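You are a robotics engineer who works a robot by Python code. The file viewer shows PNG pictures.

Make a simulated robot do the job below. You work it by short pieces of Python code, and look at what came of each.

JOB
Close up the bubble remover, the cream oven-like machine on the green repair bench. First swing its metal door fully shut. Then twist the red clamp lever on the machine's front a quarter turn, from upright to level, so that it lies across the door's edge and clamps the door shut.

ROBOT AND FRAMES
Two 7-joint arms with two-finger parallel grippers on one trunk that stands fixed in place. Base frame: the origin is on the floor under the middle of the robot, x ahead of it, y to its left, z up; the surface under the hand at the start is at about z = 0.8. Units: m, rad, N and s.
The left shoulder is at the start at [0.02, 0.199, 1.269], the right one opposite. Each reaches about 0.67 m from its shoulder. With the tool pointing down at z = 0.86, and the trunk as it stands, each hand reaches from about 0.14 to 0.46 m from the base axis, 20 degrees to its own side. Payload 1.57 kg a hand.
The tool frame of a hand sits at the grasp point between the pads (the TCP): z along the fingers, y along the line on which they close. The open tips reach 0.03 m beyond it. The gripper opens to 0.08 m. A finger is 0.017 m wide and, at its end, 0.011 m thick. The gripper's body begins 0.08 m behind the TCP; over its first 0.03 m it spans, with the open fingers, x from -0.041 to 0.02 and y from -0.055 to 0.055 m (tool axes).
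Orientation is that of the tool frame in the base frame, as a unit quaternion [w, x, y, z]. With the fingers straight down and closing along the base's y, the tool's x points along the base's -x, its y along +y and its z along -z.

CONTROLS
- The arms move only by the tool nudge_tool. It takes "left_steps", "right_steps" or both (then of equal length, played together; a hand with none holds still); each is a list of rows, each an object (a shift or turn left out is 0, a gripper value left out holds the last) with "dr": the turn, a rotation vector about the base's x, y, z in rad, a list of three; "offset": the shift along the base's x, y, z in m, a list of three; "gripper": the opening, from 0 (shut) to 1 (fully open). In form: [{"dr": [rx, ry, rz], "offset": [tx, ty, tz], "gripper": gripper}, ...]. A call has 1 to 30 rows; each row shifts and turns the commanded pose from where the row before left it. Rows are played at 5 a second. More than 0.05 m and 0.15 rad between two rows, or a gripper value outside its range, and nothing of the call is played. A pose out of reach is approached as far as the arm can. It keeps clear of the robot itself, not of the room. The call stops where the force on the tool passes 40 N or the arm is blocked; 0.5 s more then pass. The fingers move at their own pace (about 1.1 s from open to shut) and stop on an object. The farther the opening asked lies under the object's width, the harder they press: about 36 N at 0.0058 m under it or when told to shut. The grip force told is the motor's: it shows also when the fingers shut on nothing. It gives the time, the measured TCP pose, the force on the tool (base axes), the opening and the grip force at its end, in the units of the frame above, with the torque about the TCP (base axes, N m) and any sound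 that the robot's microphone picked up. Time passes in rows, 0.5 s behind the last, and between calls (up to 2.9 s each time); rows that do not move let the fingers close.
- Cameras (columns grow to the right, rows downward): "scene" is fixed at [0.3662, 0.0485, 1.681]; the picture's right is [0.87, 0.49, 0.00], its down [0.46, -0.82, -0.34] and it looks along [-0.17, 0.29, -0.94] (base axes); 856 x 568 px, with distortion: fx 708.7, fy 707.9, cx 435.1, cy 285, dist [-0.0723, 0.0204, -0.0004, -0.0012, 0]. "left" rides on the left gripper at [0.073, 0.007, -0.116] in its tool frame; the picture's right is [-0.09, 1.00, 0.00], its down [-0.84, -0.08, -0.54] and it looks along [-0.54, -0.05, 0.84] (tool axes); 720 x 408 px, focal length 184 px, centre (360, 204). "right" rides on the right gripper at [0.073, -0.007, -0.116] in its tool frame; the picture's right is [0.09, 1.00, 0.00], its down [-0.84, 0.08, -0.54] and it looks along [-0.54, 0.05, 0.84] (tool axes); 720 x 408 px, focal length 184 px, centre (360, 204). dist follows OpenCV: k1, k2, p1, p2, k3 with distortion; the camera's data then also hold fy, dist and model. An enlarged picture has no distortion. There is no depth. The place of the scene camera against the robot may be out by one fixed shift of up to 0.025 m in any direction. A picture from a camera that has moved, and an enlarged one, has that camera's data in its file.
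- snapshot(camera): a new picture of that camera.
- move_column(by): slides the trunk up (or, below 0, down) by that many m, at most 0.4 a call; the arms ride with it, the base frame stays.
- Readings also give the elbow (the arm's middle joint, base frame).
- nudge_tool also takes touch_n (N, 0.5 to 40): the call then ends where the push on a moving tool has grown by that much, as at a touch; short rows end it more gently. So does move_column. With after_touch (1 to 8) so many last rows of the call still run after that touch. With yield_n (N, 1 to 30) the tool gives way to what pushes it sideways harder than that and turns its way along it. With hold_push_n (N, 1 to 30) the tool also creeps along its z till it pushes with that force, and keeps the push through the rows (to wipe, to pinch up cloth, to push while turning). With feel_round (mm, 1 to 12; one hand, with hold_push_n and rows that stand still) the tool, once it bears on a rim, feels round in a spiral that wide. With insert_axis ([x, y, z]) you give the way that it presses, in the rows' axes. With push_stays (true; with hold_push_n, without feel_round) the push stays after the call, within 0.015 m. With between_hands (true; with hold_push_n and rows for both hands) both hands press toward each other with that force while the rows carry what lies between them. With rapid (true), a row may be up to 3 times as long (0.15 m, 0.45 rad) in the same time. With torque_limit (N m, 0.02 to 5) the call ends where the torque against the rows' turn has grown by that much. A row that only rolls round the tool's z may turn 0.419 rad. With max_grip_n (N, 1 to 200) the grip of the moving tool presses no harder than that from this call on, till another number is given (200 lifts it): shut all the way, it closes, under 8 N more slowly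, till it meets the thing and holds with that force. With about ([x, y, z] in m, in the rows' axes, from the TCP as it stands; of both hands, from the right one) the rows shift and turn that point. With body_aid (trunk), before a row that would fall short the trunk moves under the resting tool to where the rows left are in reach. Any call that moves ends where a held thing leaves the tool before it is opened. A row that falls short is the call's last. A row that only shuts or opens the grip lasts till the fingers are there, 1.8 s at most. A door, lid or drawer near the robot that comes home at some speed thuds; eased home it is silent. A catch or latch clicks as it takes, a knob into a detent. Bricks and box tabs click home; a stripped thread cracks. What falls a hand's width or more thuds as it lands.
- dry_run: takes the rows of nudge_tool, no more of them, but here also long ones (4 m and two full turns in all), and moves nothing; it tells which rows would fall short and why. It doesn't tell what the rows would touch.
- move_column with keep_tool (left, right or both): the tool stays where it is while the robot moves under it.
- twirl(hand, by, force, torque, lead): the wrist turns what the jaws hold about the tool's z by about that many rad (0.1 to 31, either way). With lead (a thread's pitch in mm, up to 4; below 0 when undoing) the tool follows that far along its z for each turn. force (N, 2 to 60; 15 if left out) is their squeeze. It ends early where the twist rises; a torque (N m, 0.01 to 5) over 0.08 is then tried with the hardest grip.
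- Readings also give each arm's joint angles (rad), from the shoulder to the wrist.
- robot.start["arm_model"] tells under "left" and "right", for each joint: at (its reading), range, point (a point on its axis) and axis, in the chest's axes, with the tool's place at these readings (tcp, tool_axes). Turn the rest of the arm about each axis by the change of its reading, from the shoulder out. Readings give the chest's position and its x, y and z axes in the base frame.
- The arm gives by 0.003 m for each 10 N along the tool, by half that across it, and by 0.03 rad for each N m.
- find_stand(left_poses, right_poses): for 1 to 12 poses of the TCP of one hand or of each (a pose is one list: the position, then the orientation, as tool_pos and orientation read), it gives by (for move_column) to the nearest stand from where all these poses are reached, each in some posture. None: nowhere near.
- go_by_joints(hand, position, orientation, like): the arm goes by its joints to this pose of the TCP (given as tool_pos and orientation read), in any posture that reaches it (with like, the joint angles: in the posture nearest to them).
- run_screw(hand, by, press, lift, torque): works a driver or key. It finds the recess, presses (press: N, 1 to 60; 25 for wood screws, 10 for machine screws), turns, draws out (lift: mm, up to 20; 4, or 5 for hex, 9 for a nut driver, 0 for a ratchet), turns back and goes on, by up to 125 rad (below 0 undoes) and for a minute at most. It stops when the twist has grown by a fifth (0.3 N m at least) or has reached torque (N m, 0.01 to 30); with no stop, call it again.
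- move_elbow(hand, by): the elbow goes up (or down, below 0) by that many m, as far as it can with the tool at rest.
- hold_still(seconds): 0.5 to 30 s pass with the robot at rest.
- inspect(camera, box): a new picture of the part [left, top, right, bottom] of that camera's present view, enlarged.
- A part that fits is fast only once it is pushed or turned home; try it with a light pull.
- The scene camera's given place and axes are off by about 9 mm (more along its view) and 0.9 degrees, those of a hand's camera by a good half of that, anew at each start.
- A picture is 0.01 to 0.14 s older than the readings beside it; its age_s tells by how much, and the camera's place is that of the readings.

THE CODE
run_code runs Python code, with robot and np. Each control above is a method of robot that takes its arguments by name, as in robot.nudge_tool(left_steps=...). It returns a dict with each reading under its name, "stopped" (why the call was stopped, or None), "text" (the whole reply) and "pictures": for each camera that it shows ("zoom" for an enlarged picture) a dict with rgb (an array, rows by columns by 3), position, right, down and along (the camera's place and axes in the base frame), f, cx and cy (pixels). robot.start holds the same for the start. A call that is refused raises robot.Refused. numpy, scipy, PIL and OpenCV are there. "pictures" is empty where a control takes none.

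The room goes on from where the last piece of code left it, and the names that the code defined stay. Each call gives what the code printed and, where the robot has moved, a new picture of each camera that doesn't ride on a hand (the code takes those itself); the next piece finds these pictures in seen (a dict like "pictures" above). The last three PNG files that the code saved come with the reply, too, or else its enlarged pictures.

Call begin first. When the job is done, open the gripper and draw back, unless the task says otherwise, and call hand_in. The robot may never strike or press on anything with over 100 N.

Request:
begin()

```text
The code runs in /workdir/runs/start0.
clock: 0.0
left_tool_pos: [0.276, 0.396, 1.1019]
left_orientation: [0.0, -0.001, 1.0, 0.001]
left_wrist_force: [0.8, 0.8, 0.0]
left_ft_torque: [-0.01, 0.02, 0.0]
left_grip_width: 0.0802
left_grasp_force: 0.0
left_joint angles: [-0.382, 1.707, 0.443, 1.805, 1.707, -1.599, 0.293]
left_elbow: [0.0584, 0.4337, 1.3011]
right_tool_pos: [0.2886, 0.0596, 1.114]
right_orientation: [0.001, 0.001, 1.0, 0.0]
right_wrist_force: [0.2, -0.2, -0.3]
right_ft_torque: [-0.02, 0.0, 0.03]
right_grip_width: 0.0799
right_grasp_force: 0.1
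right_joint angles: [1.532, -0.08, -1.304, 1.473, -1.637, 1.834, -1.6]
right_elbow: [0.2574, -0.1546, 1.2658]
trunk travel left (down, up): [-0.644, 0.596]
chest position: [0.0005, 0.0002, 1.2697]
chest axes: [[1.0, 0.0, 0.0], [0.0, 1.0, 0.0], [0.0, 0.0, 1.0]]
at 0 s; pictures: scene
```

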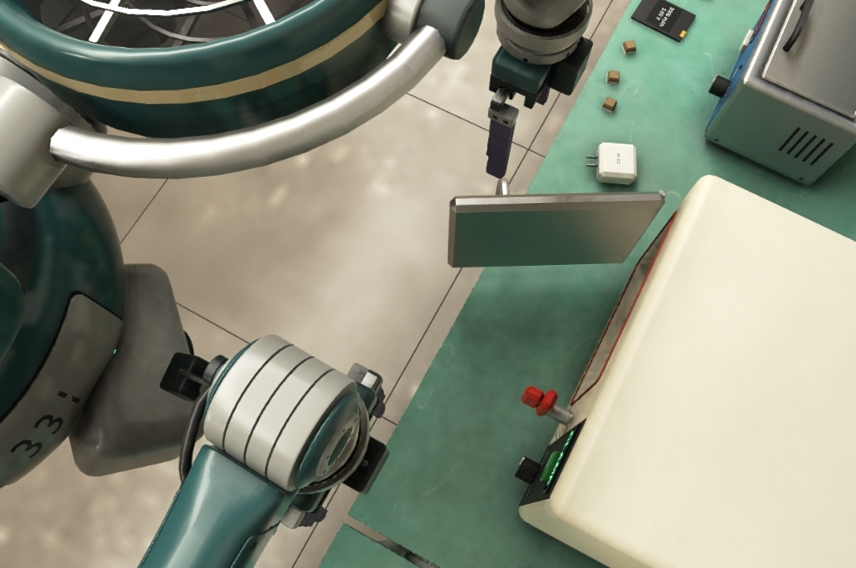

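```python
import numpy as np
from PIL import Image
print({k:(v if k not in('pictures',) else list(v)) for k,v in robot.start.items()})
def save(p,name):
    Image.fromarray(p['rgb']).save(name)
P={}
for c in ['left','right']:
    r=robot.snapshot(camera=c); p=r['pictures'][c]; P[c]=p
    print({k:v for k,v in p.items() if k!='rgb'})
    Image.fromarray(p['rgb']).resize((1440,816),Image.LANCZOS).save(c+'.png')
r=robot.inspect(camera='scene',box=[420,150,740,540]); save(r['pictures']['zoom'],'z.png')
print({k:v for k,v in r['pictures']['zoom'].items() if k!='rgb'})
```

```text
{'stopped': None, 'text': 'clock: 0.0\nleft_tool_pos: [0.276, 0.396, 1.1019]\nleft_orientation: [0.0, -0.001, 1.0, 0.001]\nleft_wrist_force: [0.8, 0.8, 0.0]\nleft_ft_torque: [-0.01, 0.02, 0.0]\nleft_grip_width: 0.0802\nleft_grasp_force: 0.0\nleft_joint angles: [-0.382, 1.707, 0.443, 1.805, 1.707, -1.599, 0.293]\nleft_elbow: [0.0584, 0.4337, 1.3011]\nright_tool_pos: [0.2886, 0.0596, 1.114]\nright_orientation: [0.001, 0.001, 1.0, 0.0]\nright_wrist_force: [0.2, -0.2, -0.3]\nright_ft_torque: [-0.02, 0.0, 0.03]\nright_grip_width: 0.0799\nright_grasp_force: 0.1\nright_joint angles: [1.532, -0.08, -1.304, 1.473, -1.637, 1.834, -1.6]\nright_elbow: [0.2574, -0.1546, 1.2658]\ntrunk travel left (down, up): [-0.644, 0.596]\nchest position: [0.0005, 0.0002, 1.2697]\nchest axes: [[1.0, 0.0, 0.0], [0.0, 1.0, 0.0], [0.0, 0.0, 1.0]]', 'clock': 0.0, 'left_tool_pos': [0.276, 0.396, 1.1019], 'left_orientation': [0.0, -0.001, 1.0, 0.001], 'left_wrist_force': [0.8, 0.8, 0.0], 'left_ft_torque': [-0.01, 0.02, 0.0], 'left_grip_width': 0.0802, 'left_grasp_force': 0.0, 'left_joint angles': [-0.382, 1.707, 0.443, 1.805, 1.707, -1.599, 0.293], 'left_elbow': [0.0584, 0.4337, 1.3011], 'right_tool_pos': [0.2886, 0.0596, 1.114], 'right_orientation':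 [0.001, 0.001, 1.0, 0.0], 'right_wrist_force': [0.2, -0.2, -0.3], 'right_ft_torque': [-0.02, 0.0, 0.03], 'right_grip_width': 0.0799, 'right_grasp_force': 0.1, 'right_joint angles': [1.532, -0.08, -1.304, 1.473, -1.637, 1.834, -1.6], 'right_elbow': [0.2574, -0.1546, 1.2658], 'trunk travel left (down, up)': [-0.644, 0.596], 'chest position': [0.0005, 0.0002, 1.2697], 'chest axes': [[1.0, 0.0, 0.0], [0.0, 1.0, 0.0], [0.0, 0.0, 1.0]], 'pictures': ['scene', 'right', 'left'], 'arm_model': {'left': {'at': [-0.3817, 1.70746, 0.44401, 1.80502, 1.70763, -1.59837, 0.29252], 'range': [[-1.15192, 2.96706], [-0.40143, 2.56563], [-2.56563, 2.56563], [0.03491, 2.51327], [-2.86234, 2.86234], [-2.00713, 2.00713], [-3.00197, 3.00197]], 'point': [[0.02, 0.1378, 0.0], [0.02, 0.1989, 0.0], [0.0236, 0.27, 0.0091], [0.0583, 0.4344, 0.0318], [0.1333, 0.439, 0.0373], [0.277, 0.3959, 0.0415], [0.277, 0.3959, -0.0135]], 'axis': [[0.0, -1.0, 0.0], [0.928, 0.0, -0.3725], [-0.0508, -0.9907, -0.1265], [0.0655, 0.1231, -0.9902], [-0.9575, 0.2869, -0.0276], [-0.287, -0.9579, -0.0003], [-0.0001, -0.0003, 1.0]], 'slides': [False, False, False, False, False, False, False], 'tcp': [0.2771, 0.396, -0.1685], 'tool_axes': [[-1.0, -0.0014, -0.0001], [-0.0014, 1.0, 0.0003], [0.0001, 0.0003, -1.0]]}, 'right': {'at': [1.5331, -0.08081, -1.30394, 1.47393, -1.63764, 1.83486, -1.60012], 'range': [[-1.15192, 2.96706], [-0.40143, 2.56563], [-2.56563, 2.56563], [0.03491, 2.51327], [-2.86234, 2.86234], [-2.00713, 2.00713], [-3.00197, 3.00197]], 'point': [[0.02, -0.1378, 0.0], [0.02, -0.1989, 0.0], [0.0915, -0.1932, -0.0027], [0.2565, -0.1545, -0.002], [0.2847, -0.0866, 0.0148], [0.289, 0.0582, 0.0541], [0.2891, 0.0583, -0.0009]], 'axis': [[0.0, -1.0, 0.0], [-0.0376, 0.0, -0.9993], [0.996, 0.0807, -0.0375], [0.0576, -0.2628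, 0.9631], [0.0289, 0.9648, 0.2616], [-0.9995, 0.0303, -0.0013], [0.0014, 0.0005, -1.0]], 'slides': [False, False, False, False, False, False, False], 'tcp': [0.2893, 0.0583, -0.1559], 'tool_axes': [[-1.0, 0.001, -0.0013], [0.001, 1.0, 0.0005], [0.0014, 0.0005, -1.0]]}}}
{'position': array([0.2034, 0.4032, 1.2163]), 'right': array([0.0904, 0.9959, 0.0014]), 'down': array([ 0.8368, -0.0767,  0.5421]), 'along': array([ 0.54  , -0.0479, -0.8403]), 'f': 184.5, 'cx': 360.0, 'cy': 204.0, 'age_s': 0.027}
{'position': array([0.2162, 0.053 , 1.229 ]), 'right': array([-9.180e-02,  9.957e-01,  2.000e-04]), 'down': array([0.8356, 0.077 , 0.544 ]), 'along': array([ 0.5417,  0.0501, -0.8391]), 'f': 184.5, 'cx': 360.0, 'cy': 204.0, 'age_s': 0.028}
{'position': array([0.3662, 0.0485, 1.681 ]), 'right': array([0.8705, 0.4921, 0.    ]), 'down': array([ 0.4635, -0.82  , -0.3358]), 'along': array([-0.1652,  0.2923, -0.9419]), 'f': 1010.5, 'cx': 216.0, 'cy': 195.7, 'age_s': 0.092}
at 0 s; pictures: left.png, right.png, z.png
```

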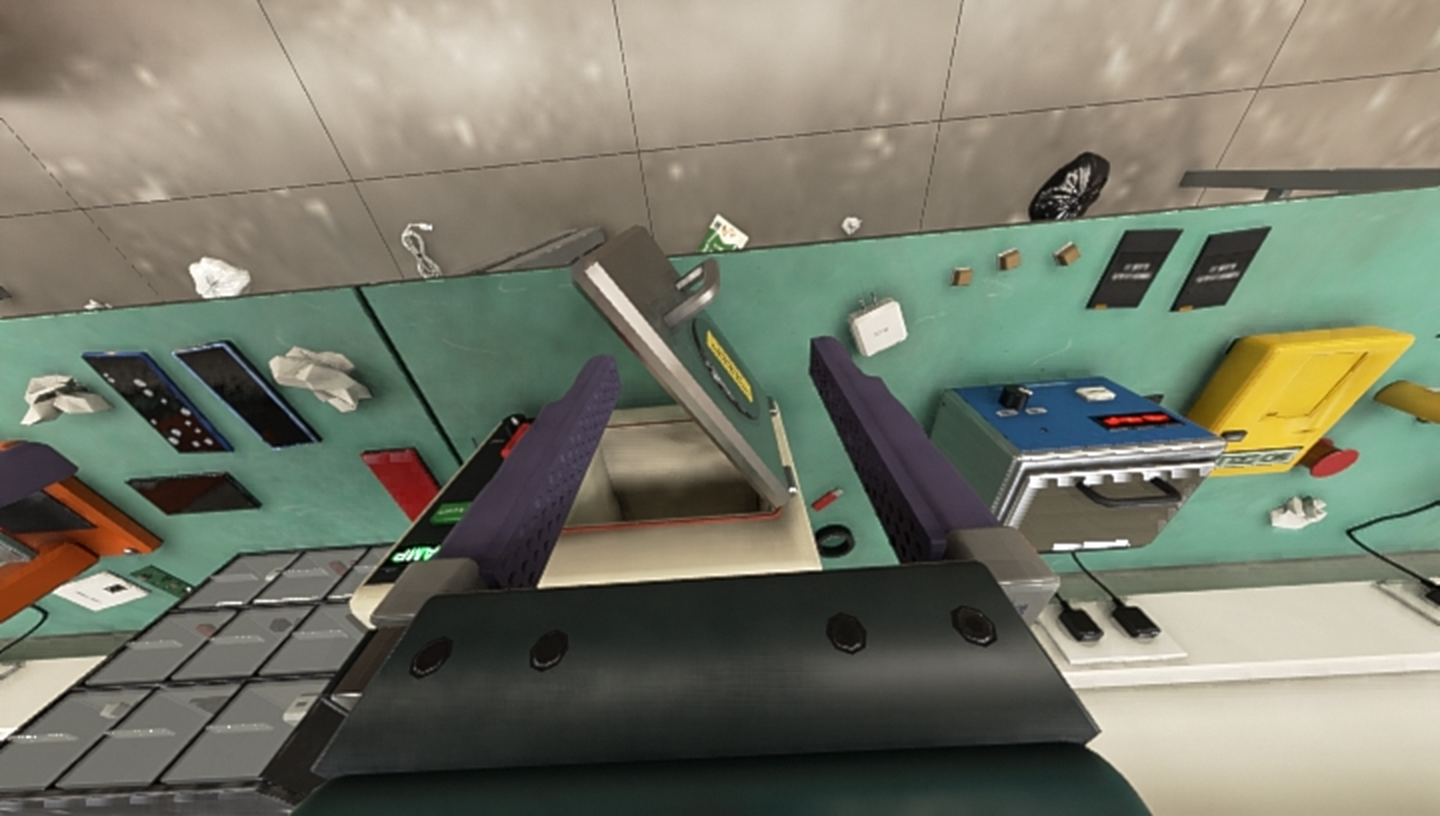

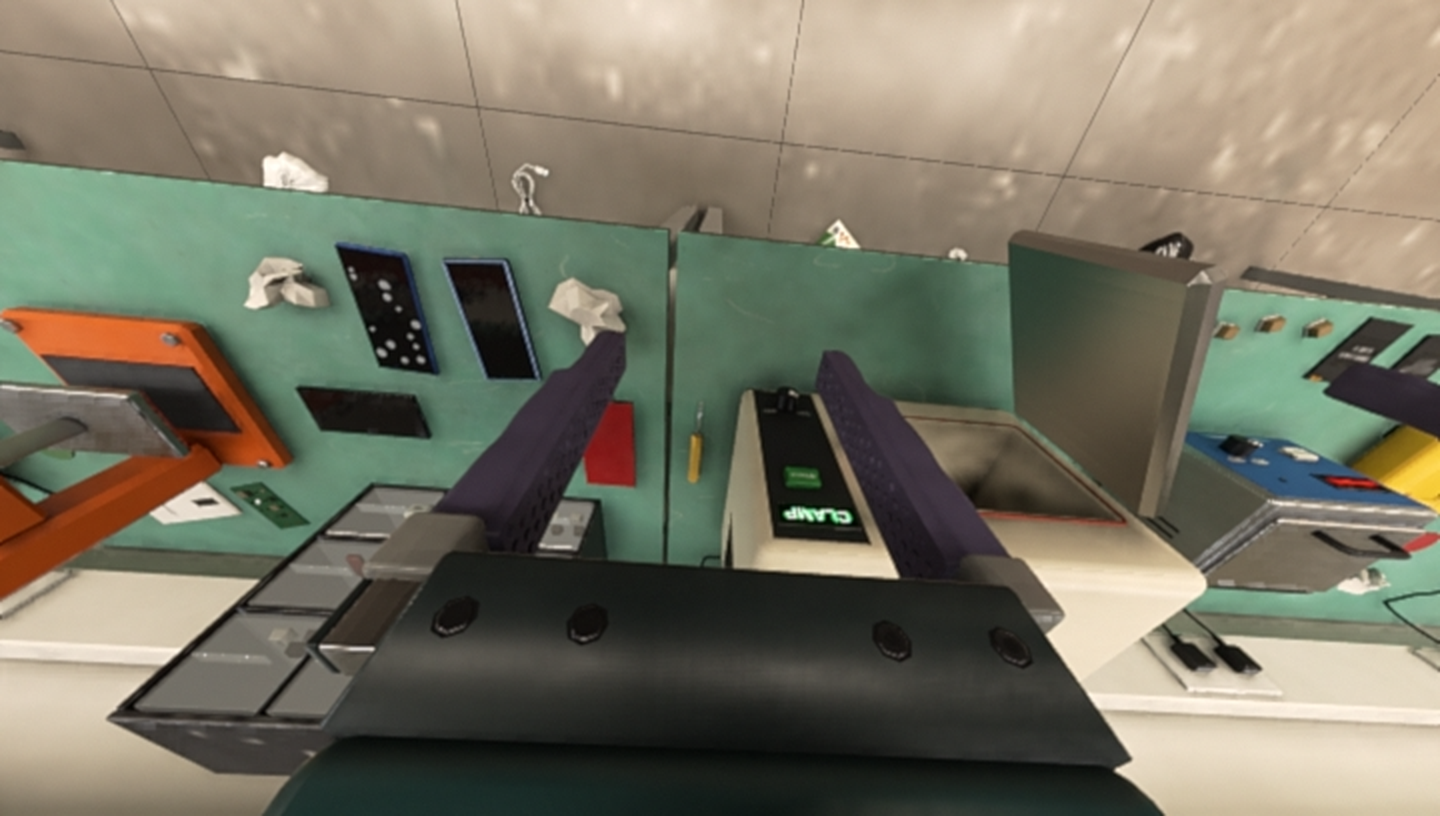

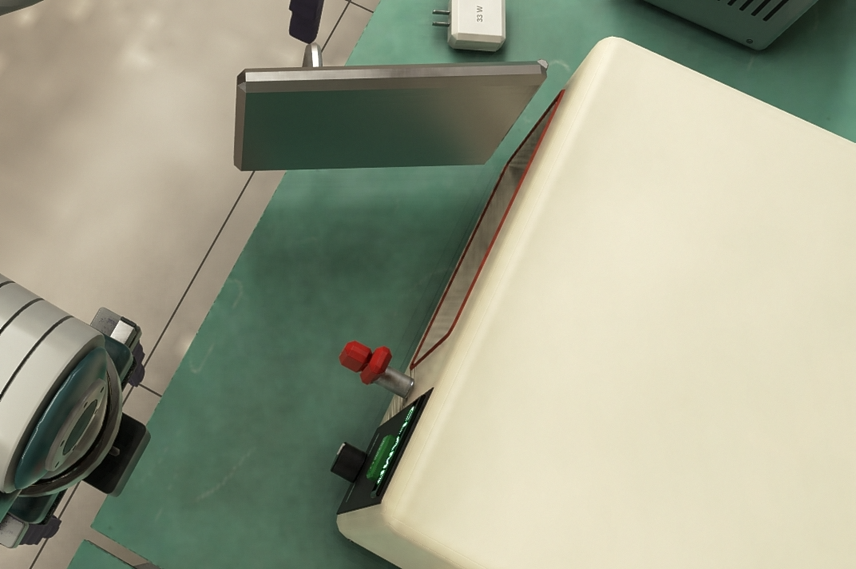

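```python
import cv2
from scipy.spatial.transform import Rotation as R
def ray(p,u,v):
    if 'dist' in p and p['dist'] is not None:
        K=np.array([[p['f'],0,p['cx']],[0,p.get('fy',p['f']),p['cy']],[0,0,1]])
        x,y=cv2.undistortPoints(np.array([[[u,v]]],float),K,np.array(p['dist'],float))[0,0]
    else:
        x=(u-p['cx'])/p['f']; y=(v-p['cy'])/p['f']
    d=np.array(p['along'])+x*np.array(p['right'])+y*np.array(p['down'])
    return np.array(p['position']),d/np.linalg.norm(d)
def tri(*obs):
    A=np.zeros((3,3));b=np.zeros(3);rs=[]
    for p,u,v in obs:
        o,d=ray(p,u,v);M=np.eye(3)-np.outer(d,d);A+=M;b+=M@o;rs.append((o,M))
    X=np.linalg.solve(A,b)
    return X.round(4),[round(float(np.linalg.norm(M@(X-o))),4) for o,M in rs]
def proj(p,X):
    d=np.array(X)-p['position'];z=d@p['along']
    return p['cx']+p['f']*(d@p['right'])/z,p['cy']+p['f']*(d@p['down'])/z
def onplane(p,u,v,ax,val):
    o,d=ray(p,u,v);return (o+d*(val-o[ax])/d[ax]).round(4)
def zoom(c,box,name):
    p=robot.inspect(camera=c,box=box)['pictures']['zoom'];save(p,name);print(name,p['rgb'].shape);return p
zl=zoom('left',[220,95,460,305],'zl.png')
zr=zoom('right',[350,95,630,315],'zr.png')
zs=zoom('scene',[480,350,640,550],'zs.png')
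```

```text
zl.png (408, 720, 3)
zr.png (408, 720, 3)
zs.png (569, 856, 3)
at 0 s; pictures: zl.png, zr.png, zs.png
```

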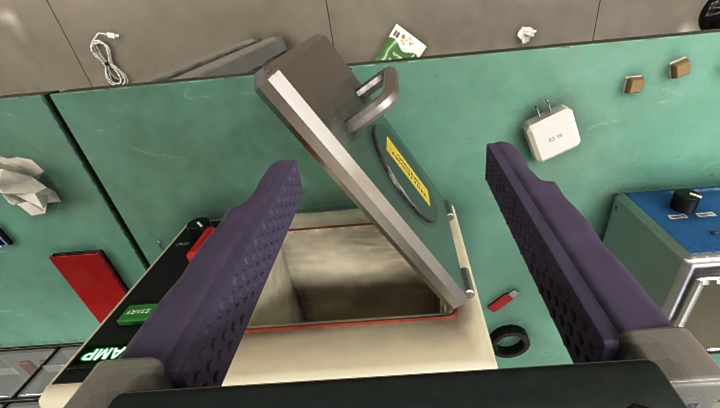

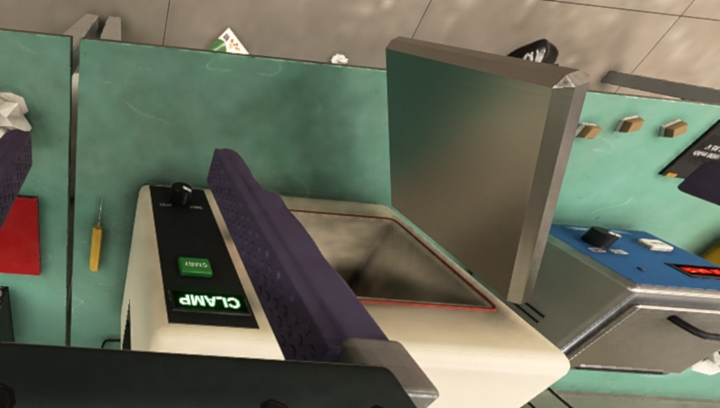

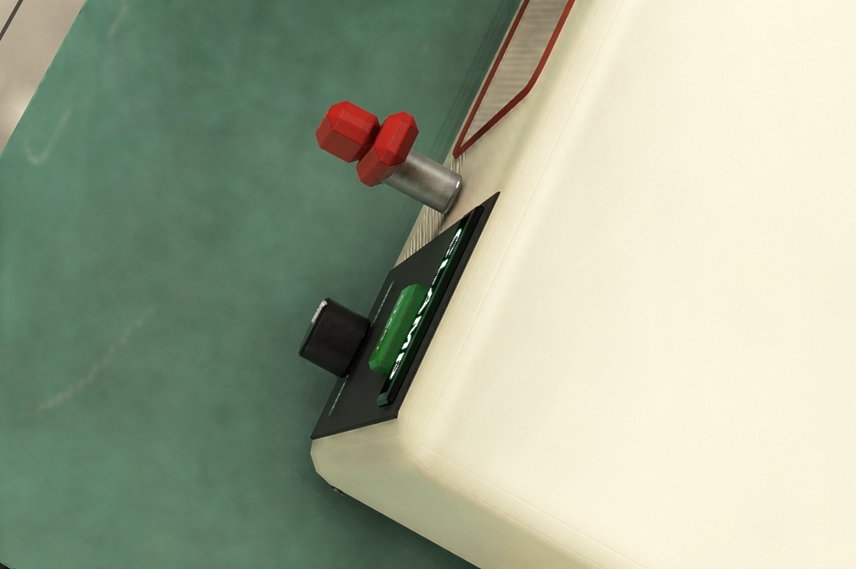

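```python
S=robot.start['pictures']['scene']
print({k:v for k,v in S.items() if k!='rgb'})
print('gasket top hinge',tri((zl,456,316),(zr,495,309),(S,677,212)),tri((zl,456,316),(zr,495,309)))
print('door free top',tri((zl,275,72),(zr,572,78),(S,455,202)),tri((zl,275,72),(zr,572,78)))
print('door hinge top',tri((zl,460,303),(zr,520,300),(S,663,196)))
print('door free bot',tri((zl,318,38),(zr,393,42),(S,452,265)))
print('knob',tri((zl,197,225),(zr,181,190),(zs,312,326)))
print('start',tri((zl,137,314),(zr,196,266),(zs,393,328)))
print('panel top inner',tri((zr,258,327),(zs,499,192)))
print('panel top outer',tri((zr,169,322),(zs,397,417)))
print('panel bot outer',tri((zr,150,186),(zs,311,438)))
print('lever',tri((zl,203,238),(zs,345,120)))
print('charger',tri((zl,552,135),(S,619,163)))
```

```text
{'position': array([0.3662, 0.0485, 1.681 ]), 'right': array([0.8705, 0.4921, 0.    ]), 'down': array([ 0.4635, -0.82  , -0.3358]), 'along': array([-0.1652,  0.2923, -0.9419]), 'f': 708.7, 'cx': 435.1, 'cy': 285.0, 'fy': 707.9, 'dist': array([-0.0723,  0.0204, -0.0004, -0.0012,  0.    ]), 'model': 'radial', 'age_s': 0.092}
gasket top hinge (array([0.4345, 0.4331, 1.02  ]), [0.0045, 0.0101, 0.0135]) (array([0.442 , 0.4296, 1.0129]), [0.0006, 0.0006])
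door free top (array([0.234 , 0.3362, 1.0191]), [0.0036, 0.0097, 0.0122]) (array([0.2397, 0.333 , 1.0124]), [0.001, 0.001])
door hinge top (array([0.4143, 0.4367, 1.0263]), [0.006, 0.0108, 0.0153])
door free bot (array([0.2369, 0.3286, 0.8671]), [0.0026, 0.0076, 0.0094])
knob (array([0.4151, 0.1521, 0.8807]), [0.0014, 0.0069, 0.0063])
start (array([0.4302, 0.1494, 0.9967]), [0.0008, 0.0051, 0.0053])
panel top inner (array([0.4376, 0.1933, 1.0528]), [0.0072, 0.0072])
panel top outer (array([0.4378, 0.118 , 1.0537]), [0.0047, 0.0047])
panel bot outer (array([0.4342, 0.1182, 0.8466]), [0.0046, 0.0046])
lever (array([0.3812, 0.2157, 0.9628]), [0.0036, 0.0036])
charger (array([0.3469, 0.5478, 0.8844]), [0.008, 0.008])
at 0 s; pictures: none, as the robot has not moved
```

```python
st=dict(robot.start)
def upd(r):
    global st
    for k,v in r.items():
        if k not in('pictures',): st[k]=v
    return r
def Rq(q): return R.from_quat([q[1],q[2],q[3],q[0]])
def qR(r):
    q=r.as_quat();return [float(q[3]),float(q[0]),float(q[1]),float(q[2])]
def pose(h): return np.array(st[h+'_tool_pos']),Rq(st[h+'_orientation'])
def rows_to(h,p,r=None,step=0.02,rstep=0.08,g=None,frm=None):
    p0,r0=frm if frm is not None else pose(h)
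    if r is None:r=r0
    d=np.array(p)-p0;w=(r*r0.inv()).as_rotvec()
    n=int(max(1,np.ceil(np.linalg.norm(d)/step),np.ceil(np.linalg.norm(w)/rstep)))
    rows=[{'offset':(d/n).tolist(),'dr':(w/n).tolist()} for _ in range(n)]
    if g is not None:
        for x in rows:x['gripper']=g
    return rows
def show(r,h):
    print('stopped',r['stopped'],'|',{k[len(h)+1:]:r[k] for k in r if k.startswith(h+'_')}, 'chest',r.get('chest position'))
    for l in r['text'].split('\n'):
        if not l.startswith(('left_','right_','chest','trunk','clock')):print('  >',l)
def nud(h,rows,**kw):
    r=upd(robot.nudge_tool(**{h+'_steps':rows},**kw));show(r,h);return r
def go(h,p,r=None,step=0.02,rstep=0.08,g=None,**kw):
    return nud(h,rows_to(h,p,r,step,rstep,g),**kw)
def dry(h,rows):
    print(robot.dry_run(**{h+'_steps':rows})['text'])
def snap(c,name=None,rot=False):
    p=robot.snapshot(camera=c)['pictures'][c]
    if name:
        im=Image.fromarray(p['rgb']).resize((1440,816),Image.LANCZOS)
        im.save(name)
    return p
DOWN=Rq([0,0,1,0])
def ori(pitch,yaw=0,roll=0):
    # pitch: fingers from straight down toward +x (deg); yaw about base z; roll about the tool z
    return R.from_euler('z',yaw,degrees=True)*R.from_euler('y',-pitch,degrees=True)*DOWN*R.from_euler('z',roll,degrees=True)
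print(ori(30).as_matrix().round(2))
dry('right',rows_to('right',[0.29,0.16,1.09],ori(25,10)))
```

```text
[[-0.87  0.    0.5 ]
 [ 0.    1.    0.  ]
 [-0.5   0.   -0.87]]
every row is in reach
at 0 s; pictures: scene
```

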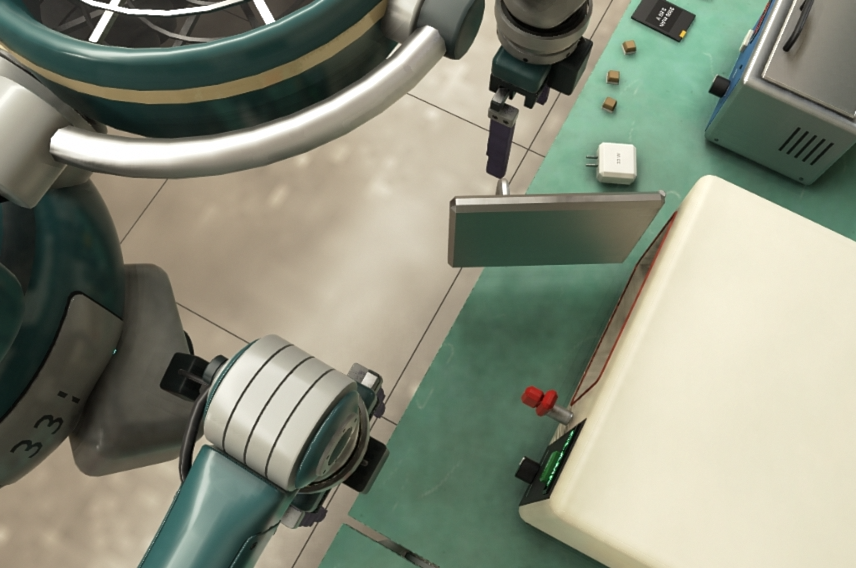

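```python
r=go('right',[0.30,0.17,1.07],ori(20,10))
p1=snap('right','r1.png')
u,v=proj(p1,[0.40,0.21,0.95]);print(u,v)
z1=zoom('right',[int(u-90),int(v-60),int(u+90),int(v+60)],'z1.png')
```

```text
stopped None | {'tool_pos': [0.2996, 0.1532, 1.074], 'orientation': [0.147, -0.075, 0.986, 0.014], 'wrist_force': [-0.6, -0.4, -0.4], 'ft_torque': [0.01, 0.02, 0.0], 'grip_width': 0.0799, 'grasp_force': 0.0, 'joint angles': [1.566, -0.41, -1.55, 1.236, -1.88, 1.562, -1.648], 'elbow': [0.2285, -0.0788, 1.2713]} chest [0.0002, 0.0001, 1.2711]
  > right hand out of reach, approached as far as the arm can: row 6 (row 6: joint 2 at its end (1 is at the shoulder); short by 0.017 m and 0.052 rad)
  > right joints allow a turn about the tool's z of: [4.538, -1.396]
380.73681771686825 189.61300314940442
z1.png (408, 720, 3)
at 2 s; pictures: scene, r1.png, z1.png
```

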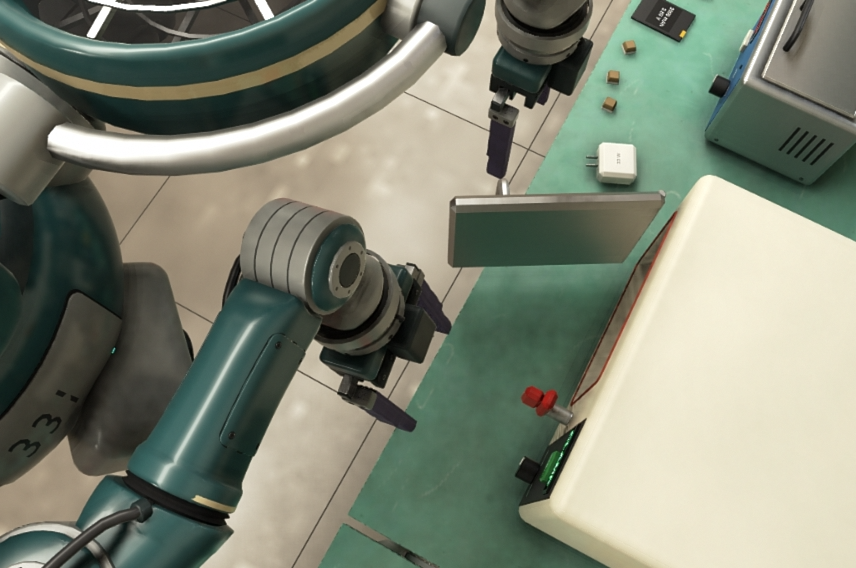

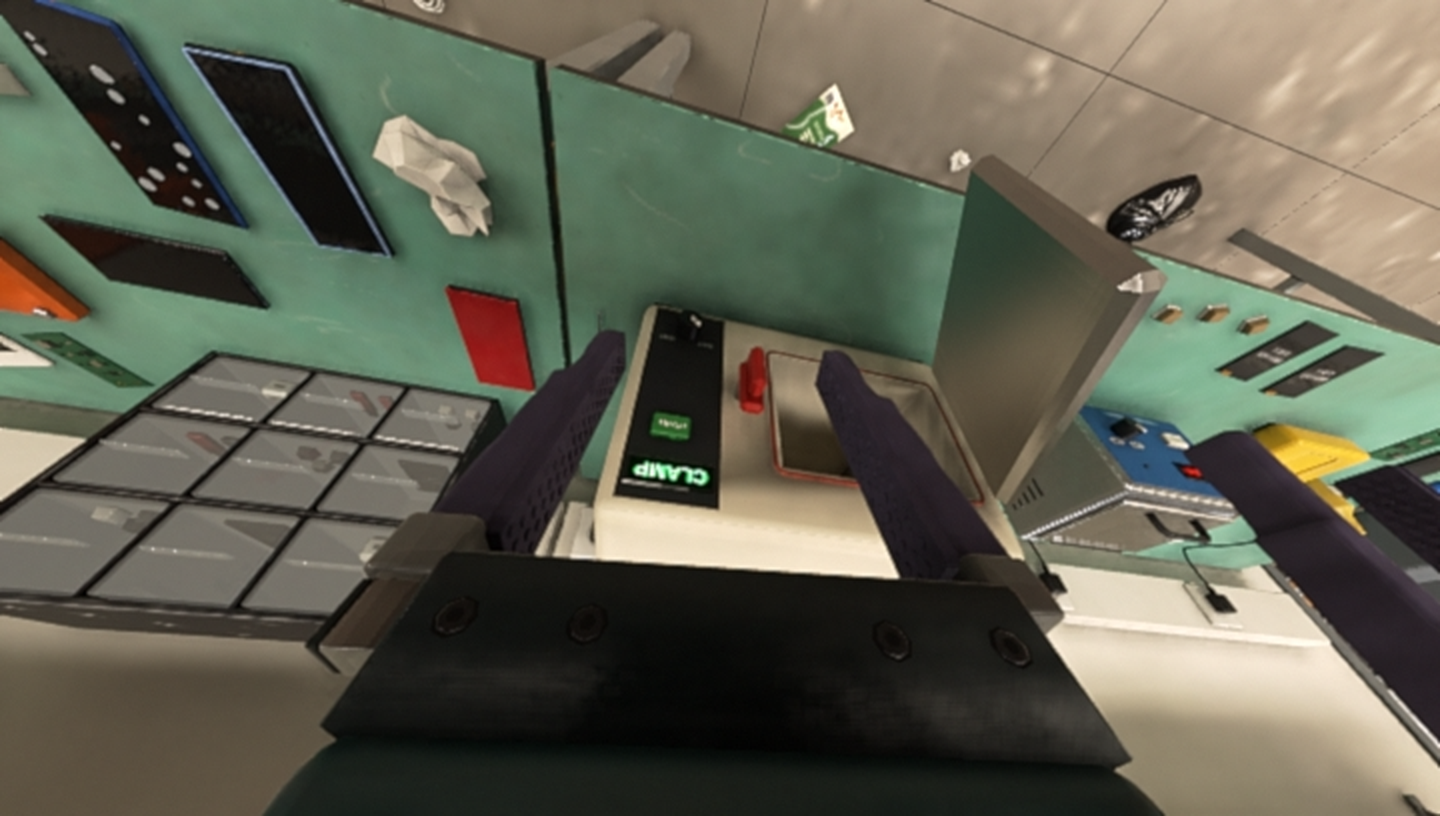

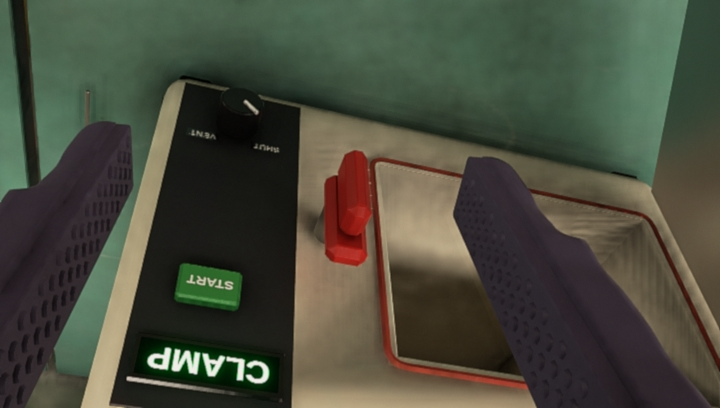

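```python
z1b=zoom('right',[346,163,406,213],'z1b.png')
r=go('right',[0.31,0.10,1.03],ori(20,25))
p2=snap('right')
u,v=proj(p2,[0.40,0.21,0.95]);print(u,v)
z2=zoom('right',[int(u-90),int(v-60),int(u+90),int(v+60)],'z2.png')
z2b=zoom('right',[int(u-30),int(v-25),int(u+30),int(v+25)],'z2b.png')
```

```text
z1b.png (408, 720, 3)
stopped None | {'tool_pos': [0.309, 0.099, 1.0318], 'orientation': [0.172, -0.215, 0.961, 0.037], 'wrist_force': [0.3, -0.3, 0.5], 'ft_torque': [0.0, 0.0, -0.02], 'grip_width': 0.0799, 'grasp_force': 0.2, 'joint angles': [1.497, -0.089, -1.677, 1.649, -2.0, 1.395, -1.789], 'elbow': [0.2534, -0.1513, 1.2513]} chest [0.0002, 0.0002, 1.2715]
  > right joints allow a turn about the tool's z of: [4.189, -1.222]
393.27508374917204 213.7963312078084
z2.png (408, 720, 3)
z2b.png (408, 720, 3)
at 3 s; pictures: scene, z1b.png, z2.png, z2b.png
```

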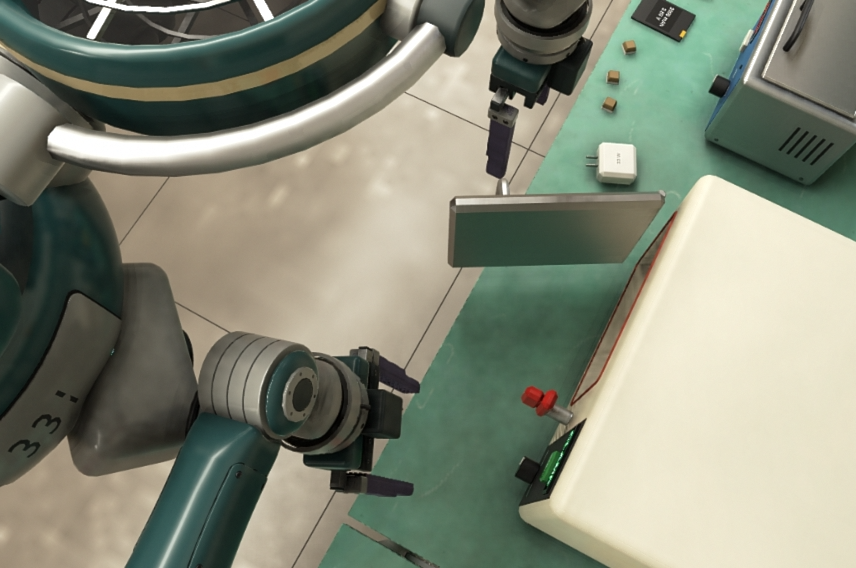

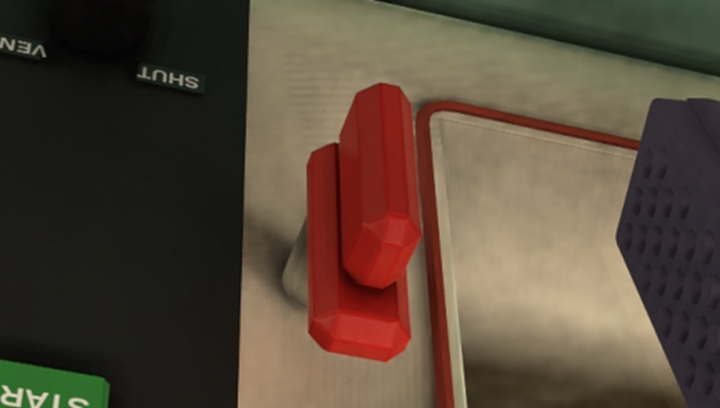

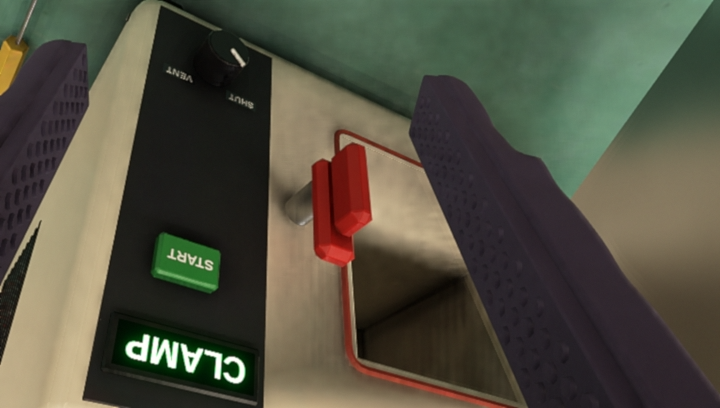

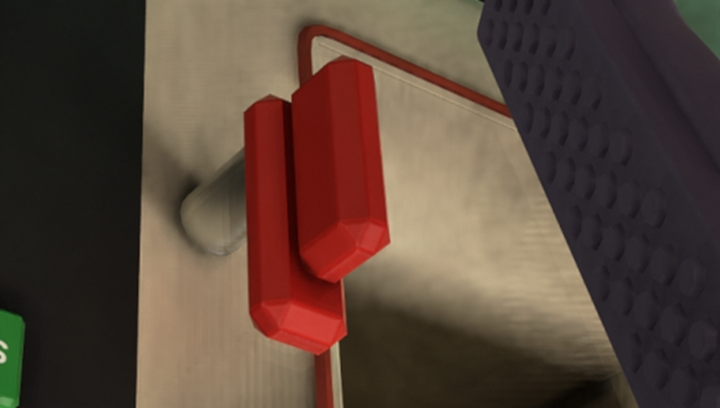

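```python
print('gasket top lever side',tri((z1,392,362),(z2,353,366)))
print('gasket bot lever side',tri((z1,374,161),(z2,338,132)))
print('start',tri((z1,209,283),(z2,189,259),(zr,196,266)),tri((z1,209,283),(z2,189,259),(zr,196,266),(zl,137,314)))
print('panel bot inner',tri((z1,300,108),(z2,272,58)))
print('panel bot outer',tri((z1,186,83),(z2,161,7),(zr,150,186)))
print('fin top front',tri((z1b,385,231),(z2b,365,237)))
print('fin bot front',tri((z1b,385,88),(z2b,350,62)))
print('bar top',tri((z1b,358,345),(z2b,303,330)))
print('gasket top hinge',tri((p1,982/2,502/2),(zr,495,309),(zl,456,316)))
print('door free top',tri((p1,1133/2,285/2),(zr,572,78),(zl,275,72)))
for x in(0.435,0.44):print('shaft base',onplane(z2b,213,218,0,x))
```

```text
gasket top lever side (array([0.4472, 0.2377, 1.005 ]), [0.0006, 0.0006])
gasket bot lever side (array([0.45  , 0.24  , 0.8538]), [0.0001, 0.0001])
start (array([0.4447, 0.1471, 0.9777]), [0.0023, 0.0018, 0.0041]) (array([0.435 , 0.1435, 0.9873]), [0.0029, 0.0049, 0.0041, 0.0046])
panel bot inner (array([0.4499, 0.1903, 0.8148]), [0.0002, 0.0002])
panel bot outer (array([0.4506, 0.115 , 0.8153]), [0.0018, 0.0019, 0.0037])
fin top front (array([0.3933, 0.2043, 0.9617]), [0.0001, 0.0001])
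fin bot front (array([0.3967, 0.2076, 0.9157]), [0.0003, 0.0003])
bar top (array([0.4161, 0.2061, 0.9705]), [0.0005, 0.0005])
gasket top hinge (array([0.443 , 0.4301, 1.0107]), [0.0025, 0.0022, 0.0006])
door free top (array([0.2412, 0.332 , 1.0103]), [0.0034, 0.0025, 0.0021])
shaft base [0.435  0.1989 0.9362]
shaft base [0.44   0.2023 0.9321]
at 3 s; pictures: none, as the robot has not moved
```

```python
r=go('right',[0.30,0.03,1.06],ori(20,30))
rows=rows_to('left',[0.25,0.48,1.09],ori(15,-45))
dry('left',rows)
r=nud('left',rows)
p3=snap('left','l3.png')
z3=zoom('left',[260,110,460,290],'z3.png')
```

```text
stopped None | {'tool_pos': [0.308, 0.0906, 1.0367], 'orientation': [0.173, -0.219, 0.959, 0.039], 'wrist_force': [0.0, 0.2, -0.8], 'ft_torque': [-0.03, 0.0, 0.0], 'grip_width': 0.0799, 'grasp_force': 0.0, 'joint angles': [1.51, -0.045, -1.67, 1.707, -1.993, 1.4, -1.785], 'elbow': [0.2578, -0.1626, 1.2549]} chest [0.0002, 0.0001, 1.2715]
  > right hand out of reach, approached as far as the arm can: row 1 (row 1: the arm would meet the robot's body; short by 0.007 m and 0.0 rad)
  > right joints allow a turn about the tool's z of: [4.363, -1.222]
every row is in reach
stopped None | {'tool_pos': [0.2512, 0.4789, 1.0895], 'orientation': [0.12, 0.379, 0.916, -0.051], 'wrist_force': [-0.2, 1.1, -0.3], 'ft_torque': [0.0, 0.01, -0.02], 'grip_width': 0.0802, 'grasp_force': 0.0, 'joint angles': [-0.284, 1.272, 0.745, 1.492, 1.463, -1.845, -1.009], 'elbow': [0.0233, 0.4338, 1.216]} chest [0.0002, 0.0001, 1.2715]
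  > left joints allow a turn about the tool's z of: [1.92, -4.014]
z3.png (408, 720, 3)
at 6 s; pictures: scene, l3.png, z3.png
```

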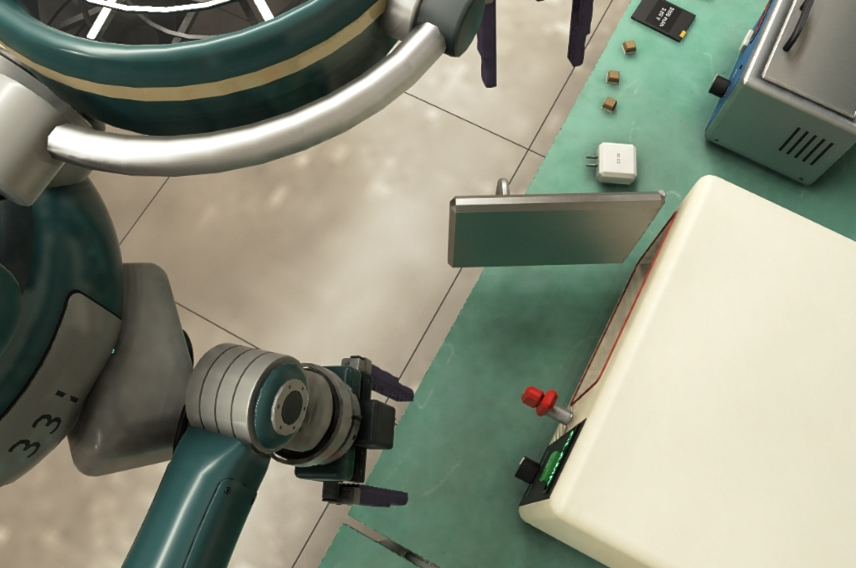

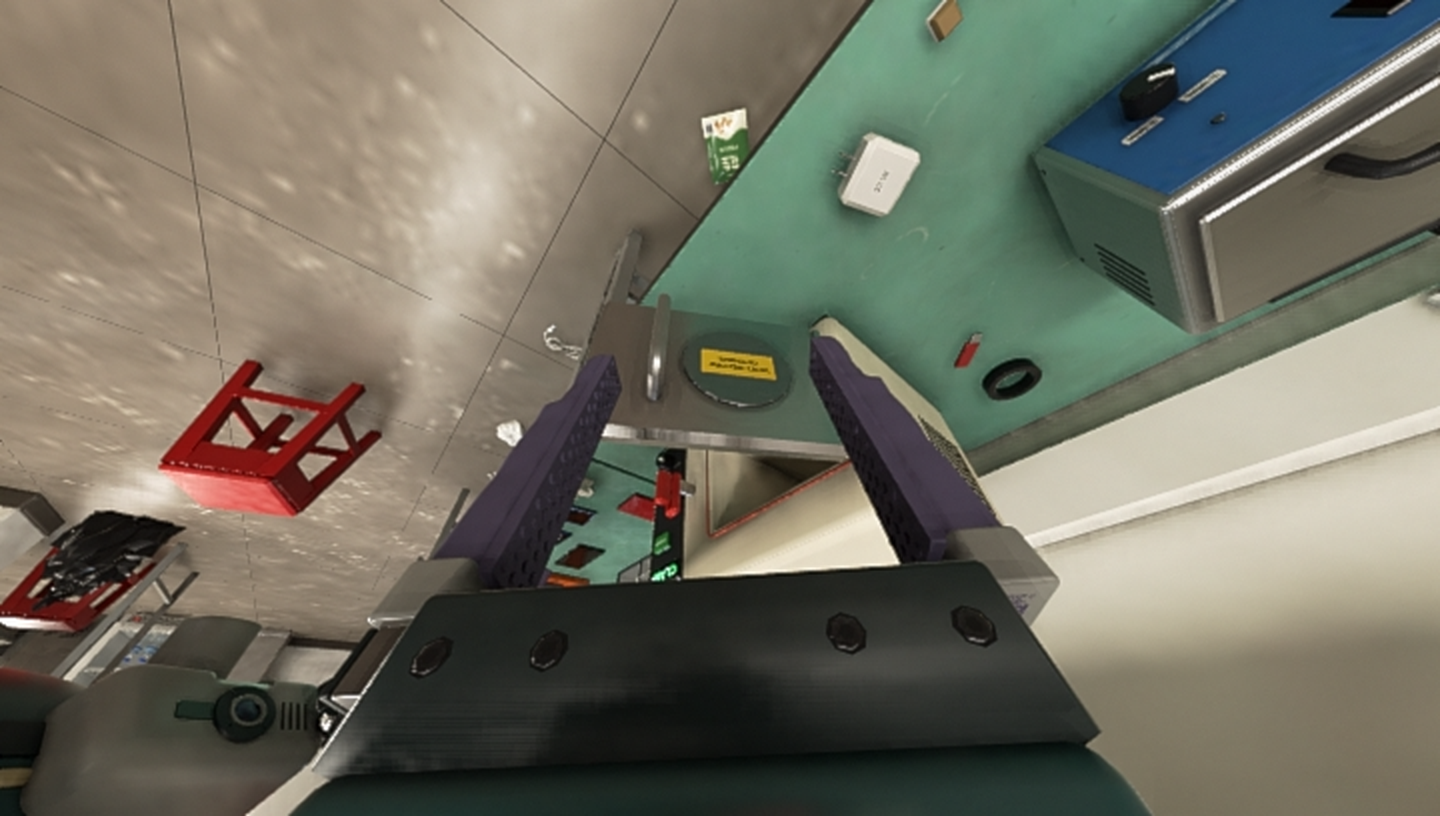

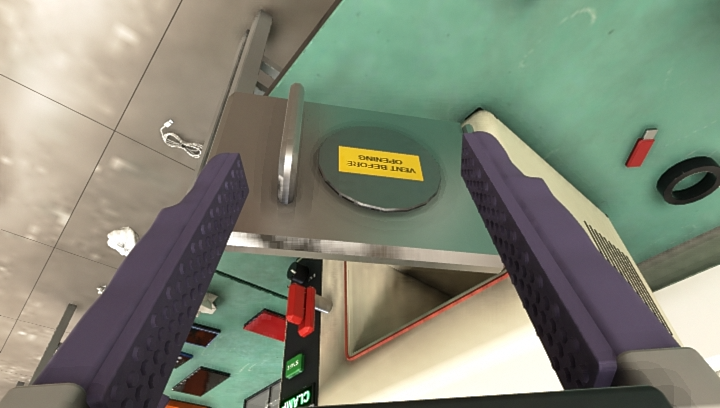

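```python
print('label c1',tri((z3,339,147),(zl,387,138)))
print('label c2',tri((z3,339,171),(zl,386,150)))
print('label c3',tri((z3,423,181),(zl,430,205)))
print('label c4',tri((z3,419,155),(zl,428,191)))
print('handle top foot',tri((z3,285,200),(zl,350,127)))
print('door free bot outer',tri((z3,233,94),(zl,320,35)))
print('gasket top lever side',tri((z3,348,359),(z1,392,362),(z2,353,366)))
z3b=zoom('left',[305,215,365,275],'z3b.png')
```

```text
label c1 (array([0.317 , 0.3822, 0.9136]), [0.0023, 0.0023])
label c2 (array([0.3167, 0.3823, 0.9425]), [0.0017, 0.0017])
label c3 (array([0.3734, 0.4159, 0.9432]), [0.0007, 0.0007])
label c4 (array([0.3758, 0.4159, 0.9109]), [0.002, 0.002])
handle top foot (array([0.2838, 0.3623, 0.9774]), [0.0008, 0.0008])
door free bot outer (array([0.2375, 0.3261, 0.8446]), [0.0019, 0.0019])
gasket top lever side (array([0.442 , 0.2345, 1.0078]), [0.0003, 0.0012, 0.0012])
z3b.png (408, 720, 3)
at 6 s; pictures: z3b.png
```

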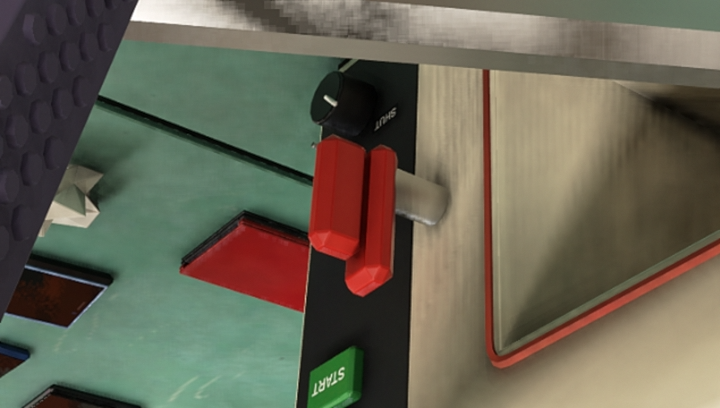

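```python
print('fin top front',tri((z1b,385,231),(z2b,365,237),(z3b,320,241)))
print('fin bot front',tri((z1b,385,88),(z2b,350,62),(z3b,323,142)))
print('bar top',tri((z1b,358,345),(z2b,303,330),(z3b,364,281)))
print('shaft base',tri((z2b,213,218),(z3b,432,203)))
# door plane
print('hinge knuckle', onplane(zl,468,293,2,1.0),onplane(zl,465,270,2,0.97),onplane(zl,451,212,2,0.86))
print('top edge, left cam',[onplane(z3,u,v,2,1.018) for u,v in[(235,240),(495,262)]],[onplane(zl,u,v,2,1.018) for u,v in[(275,72),(462,303)]])
```

```text
fin top front (array([0.3895, 0.2018, 0.9655]), [0.001, 0.001, 0.0005])
fin bot front (array([0.3875, 0.2018, 0.9261]), [0.0024, 0.0021, 0.0009])
bar top (array([0.4093, 0.2023, 0.9757]), [0.0018, 0.0014, 0.0007])
shaft base (array([0.4379, 0.2009, 0.9338]), [0.0001, 0.0001])
hinge knuckle [0.4287 0.4414 1.    ] [0.4302 0.4436 0.97  ] [0.4383 0.4443 0.86  ]
top edge, left cam [array([0.2585, 0.3507, 1.018 ]), array([0.4074, 0.4374, 1.018 ])] [array([0.2378, 0.3349, 1.018 ]), array([0.4205, 0.4337, 1.018 ])]
at 6 s; pictures: none, as the robot has not moved
```

```python
H=np.array([0.425,0.442])
def doorpose(a,rad=0.125,off=0.0,z=1.0,pitch=40):
    # a: opening angle (deg); off: distance of the finger tip centre from the outer face
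    t=np.radians(a);e=np.array([-np.sin(t),-np.cos(t)]);n=np.array([-np.cos(t),np.sin(t)])
    xy=H+rad*e+off*n
    r=ori(pitch,-a*0.75)
    tip=np.array([xy[0],xy[1],z])
    return tip-0.03*r.apply([0,0,1]),r
def chain(h,poses,step=0.02,rstep=0.08,g=None):
    rows=[];f=pose(h)
    for p,r in poses:
        rows+=rows_to(h,p,r,step,rstep,g,frm=f);f=(np.array(p),r)
    return rows
print(doorpose(60,off=0.04)[0],doorpose(0,off=0.006)[0])
rows=chain('left',[doorpose(60,off=0.04)]+[doorpose(a,off=0.006) for a in range(60,-1,-5)],step=0.03,rstep=0.12)
print(len(rows));dry('left',rows)
```

```text
[0.28311124 0.4277766  1.02298133] [0.39971637 0.317      1.02298133]
18
every row is in reach
at 6 s; pictures: scene
```

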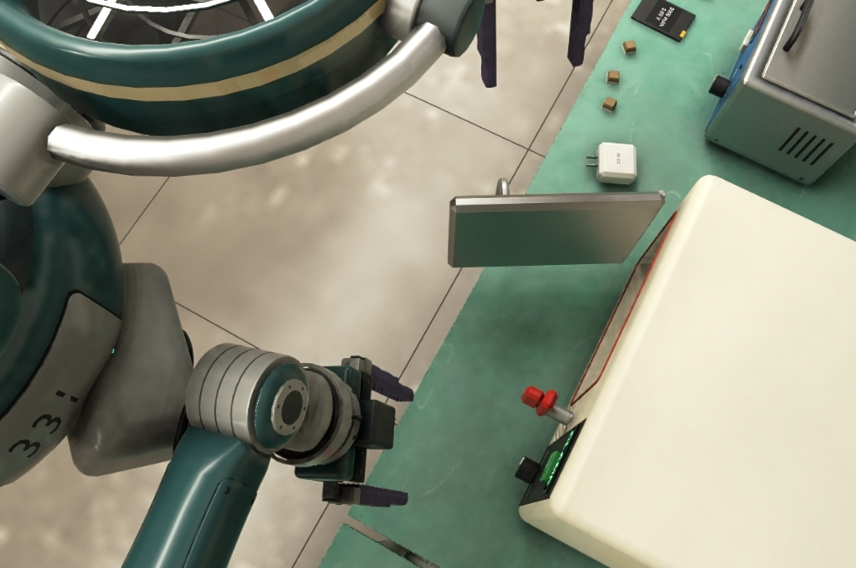

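```python
r=nud('left',[{'gripper':0.0}],max_grip_n=15)
p,rr=doorpose(60,off=0.04,z=0.998)
r=go('left',p,rr,step=0.015,rstep=0.07)
p4=snap('left','l4.png')
z4=zoom('scene',[420,60,700,280],'z4.png')
```

```text
stopped None | {'tool_pos': [0.2512, 0.4789, 1.0896], 'orientation': [0.12, 0.379, 0.916, -0.051], 'wrist_force': [0.1, 0.4, -0.6], 'mean force': [0.03, 0.1, 0.05], 'ft_torque': [0.02, -0.01, 0.0], 'grip_width': 0.0001, 'grasp_force': 0.0, 'joint angles': [-0.284, 1.272, 0.747, 1.492, 1.463, -1.845, -1.009], 'elbow': [0.0233, 0.4338, 1.216]} chest [0.0002, 0.0001, 1.2715]
  > left joints allow a turn about the tool's z of: [1.92, -4.014]
stopped None | {'tool_pos': [0.2834, 0.4273, 1.0207], 'orientation': [0.315, 0.362, 0.868, -0.13], 'wrist_force': [0.6, -0.4, -0.7], 'ft_torque': [-0.02, -0.02, -0.02], 'grip_width': 0.0001, 'grasp_force': 0.0, 'joint angles': [-0.229, 0.916, 0.709, 1.473, 1.532, -1.613, -1.192], 'elbow': [0.0089, 0.3968, 1.1386]} chest [0.0002, -0.0, 1.2715]
  > left joints allow a turn about the tool's z of: [1.745, -4.189]
z4.png (569, 856, 3)
at 13 s; pictures: scene, l4.png, z4.png
```

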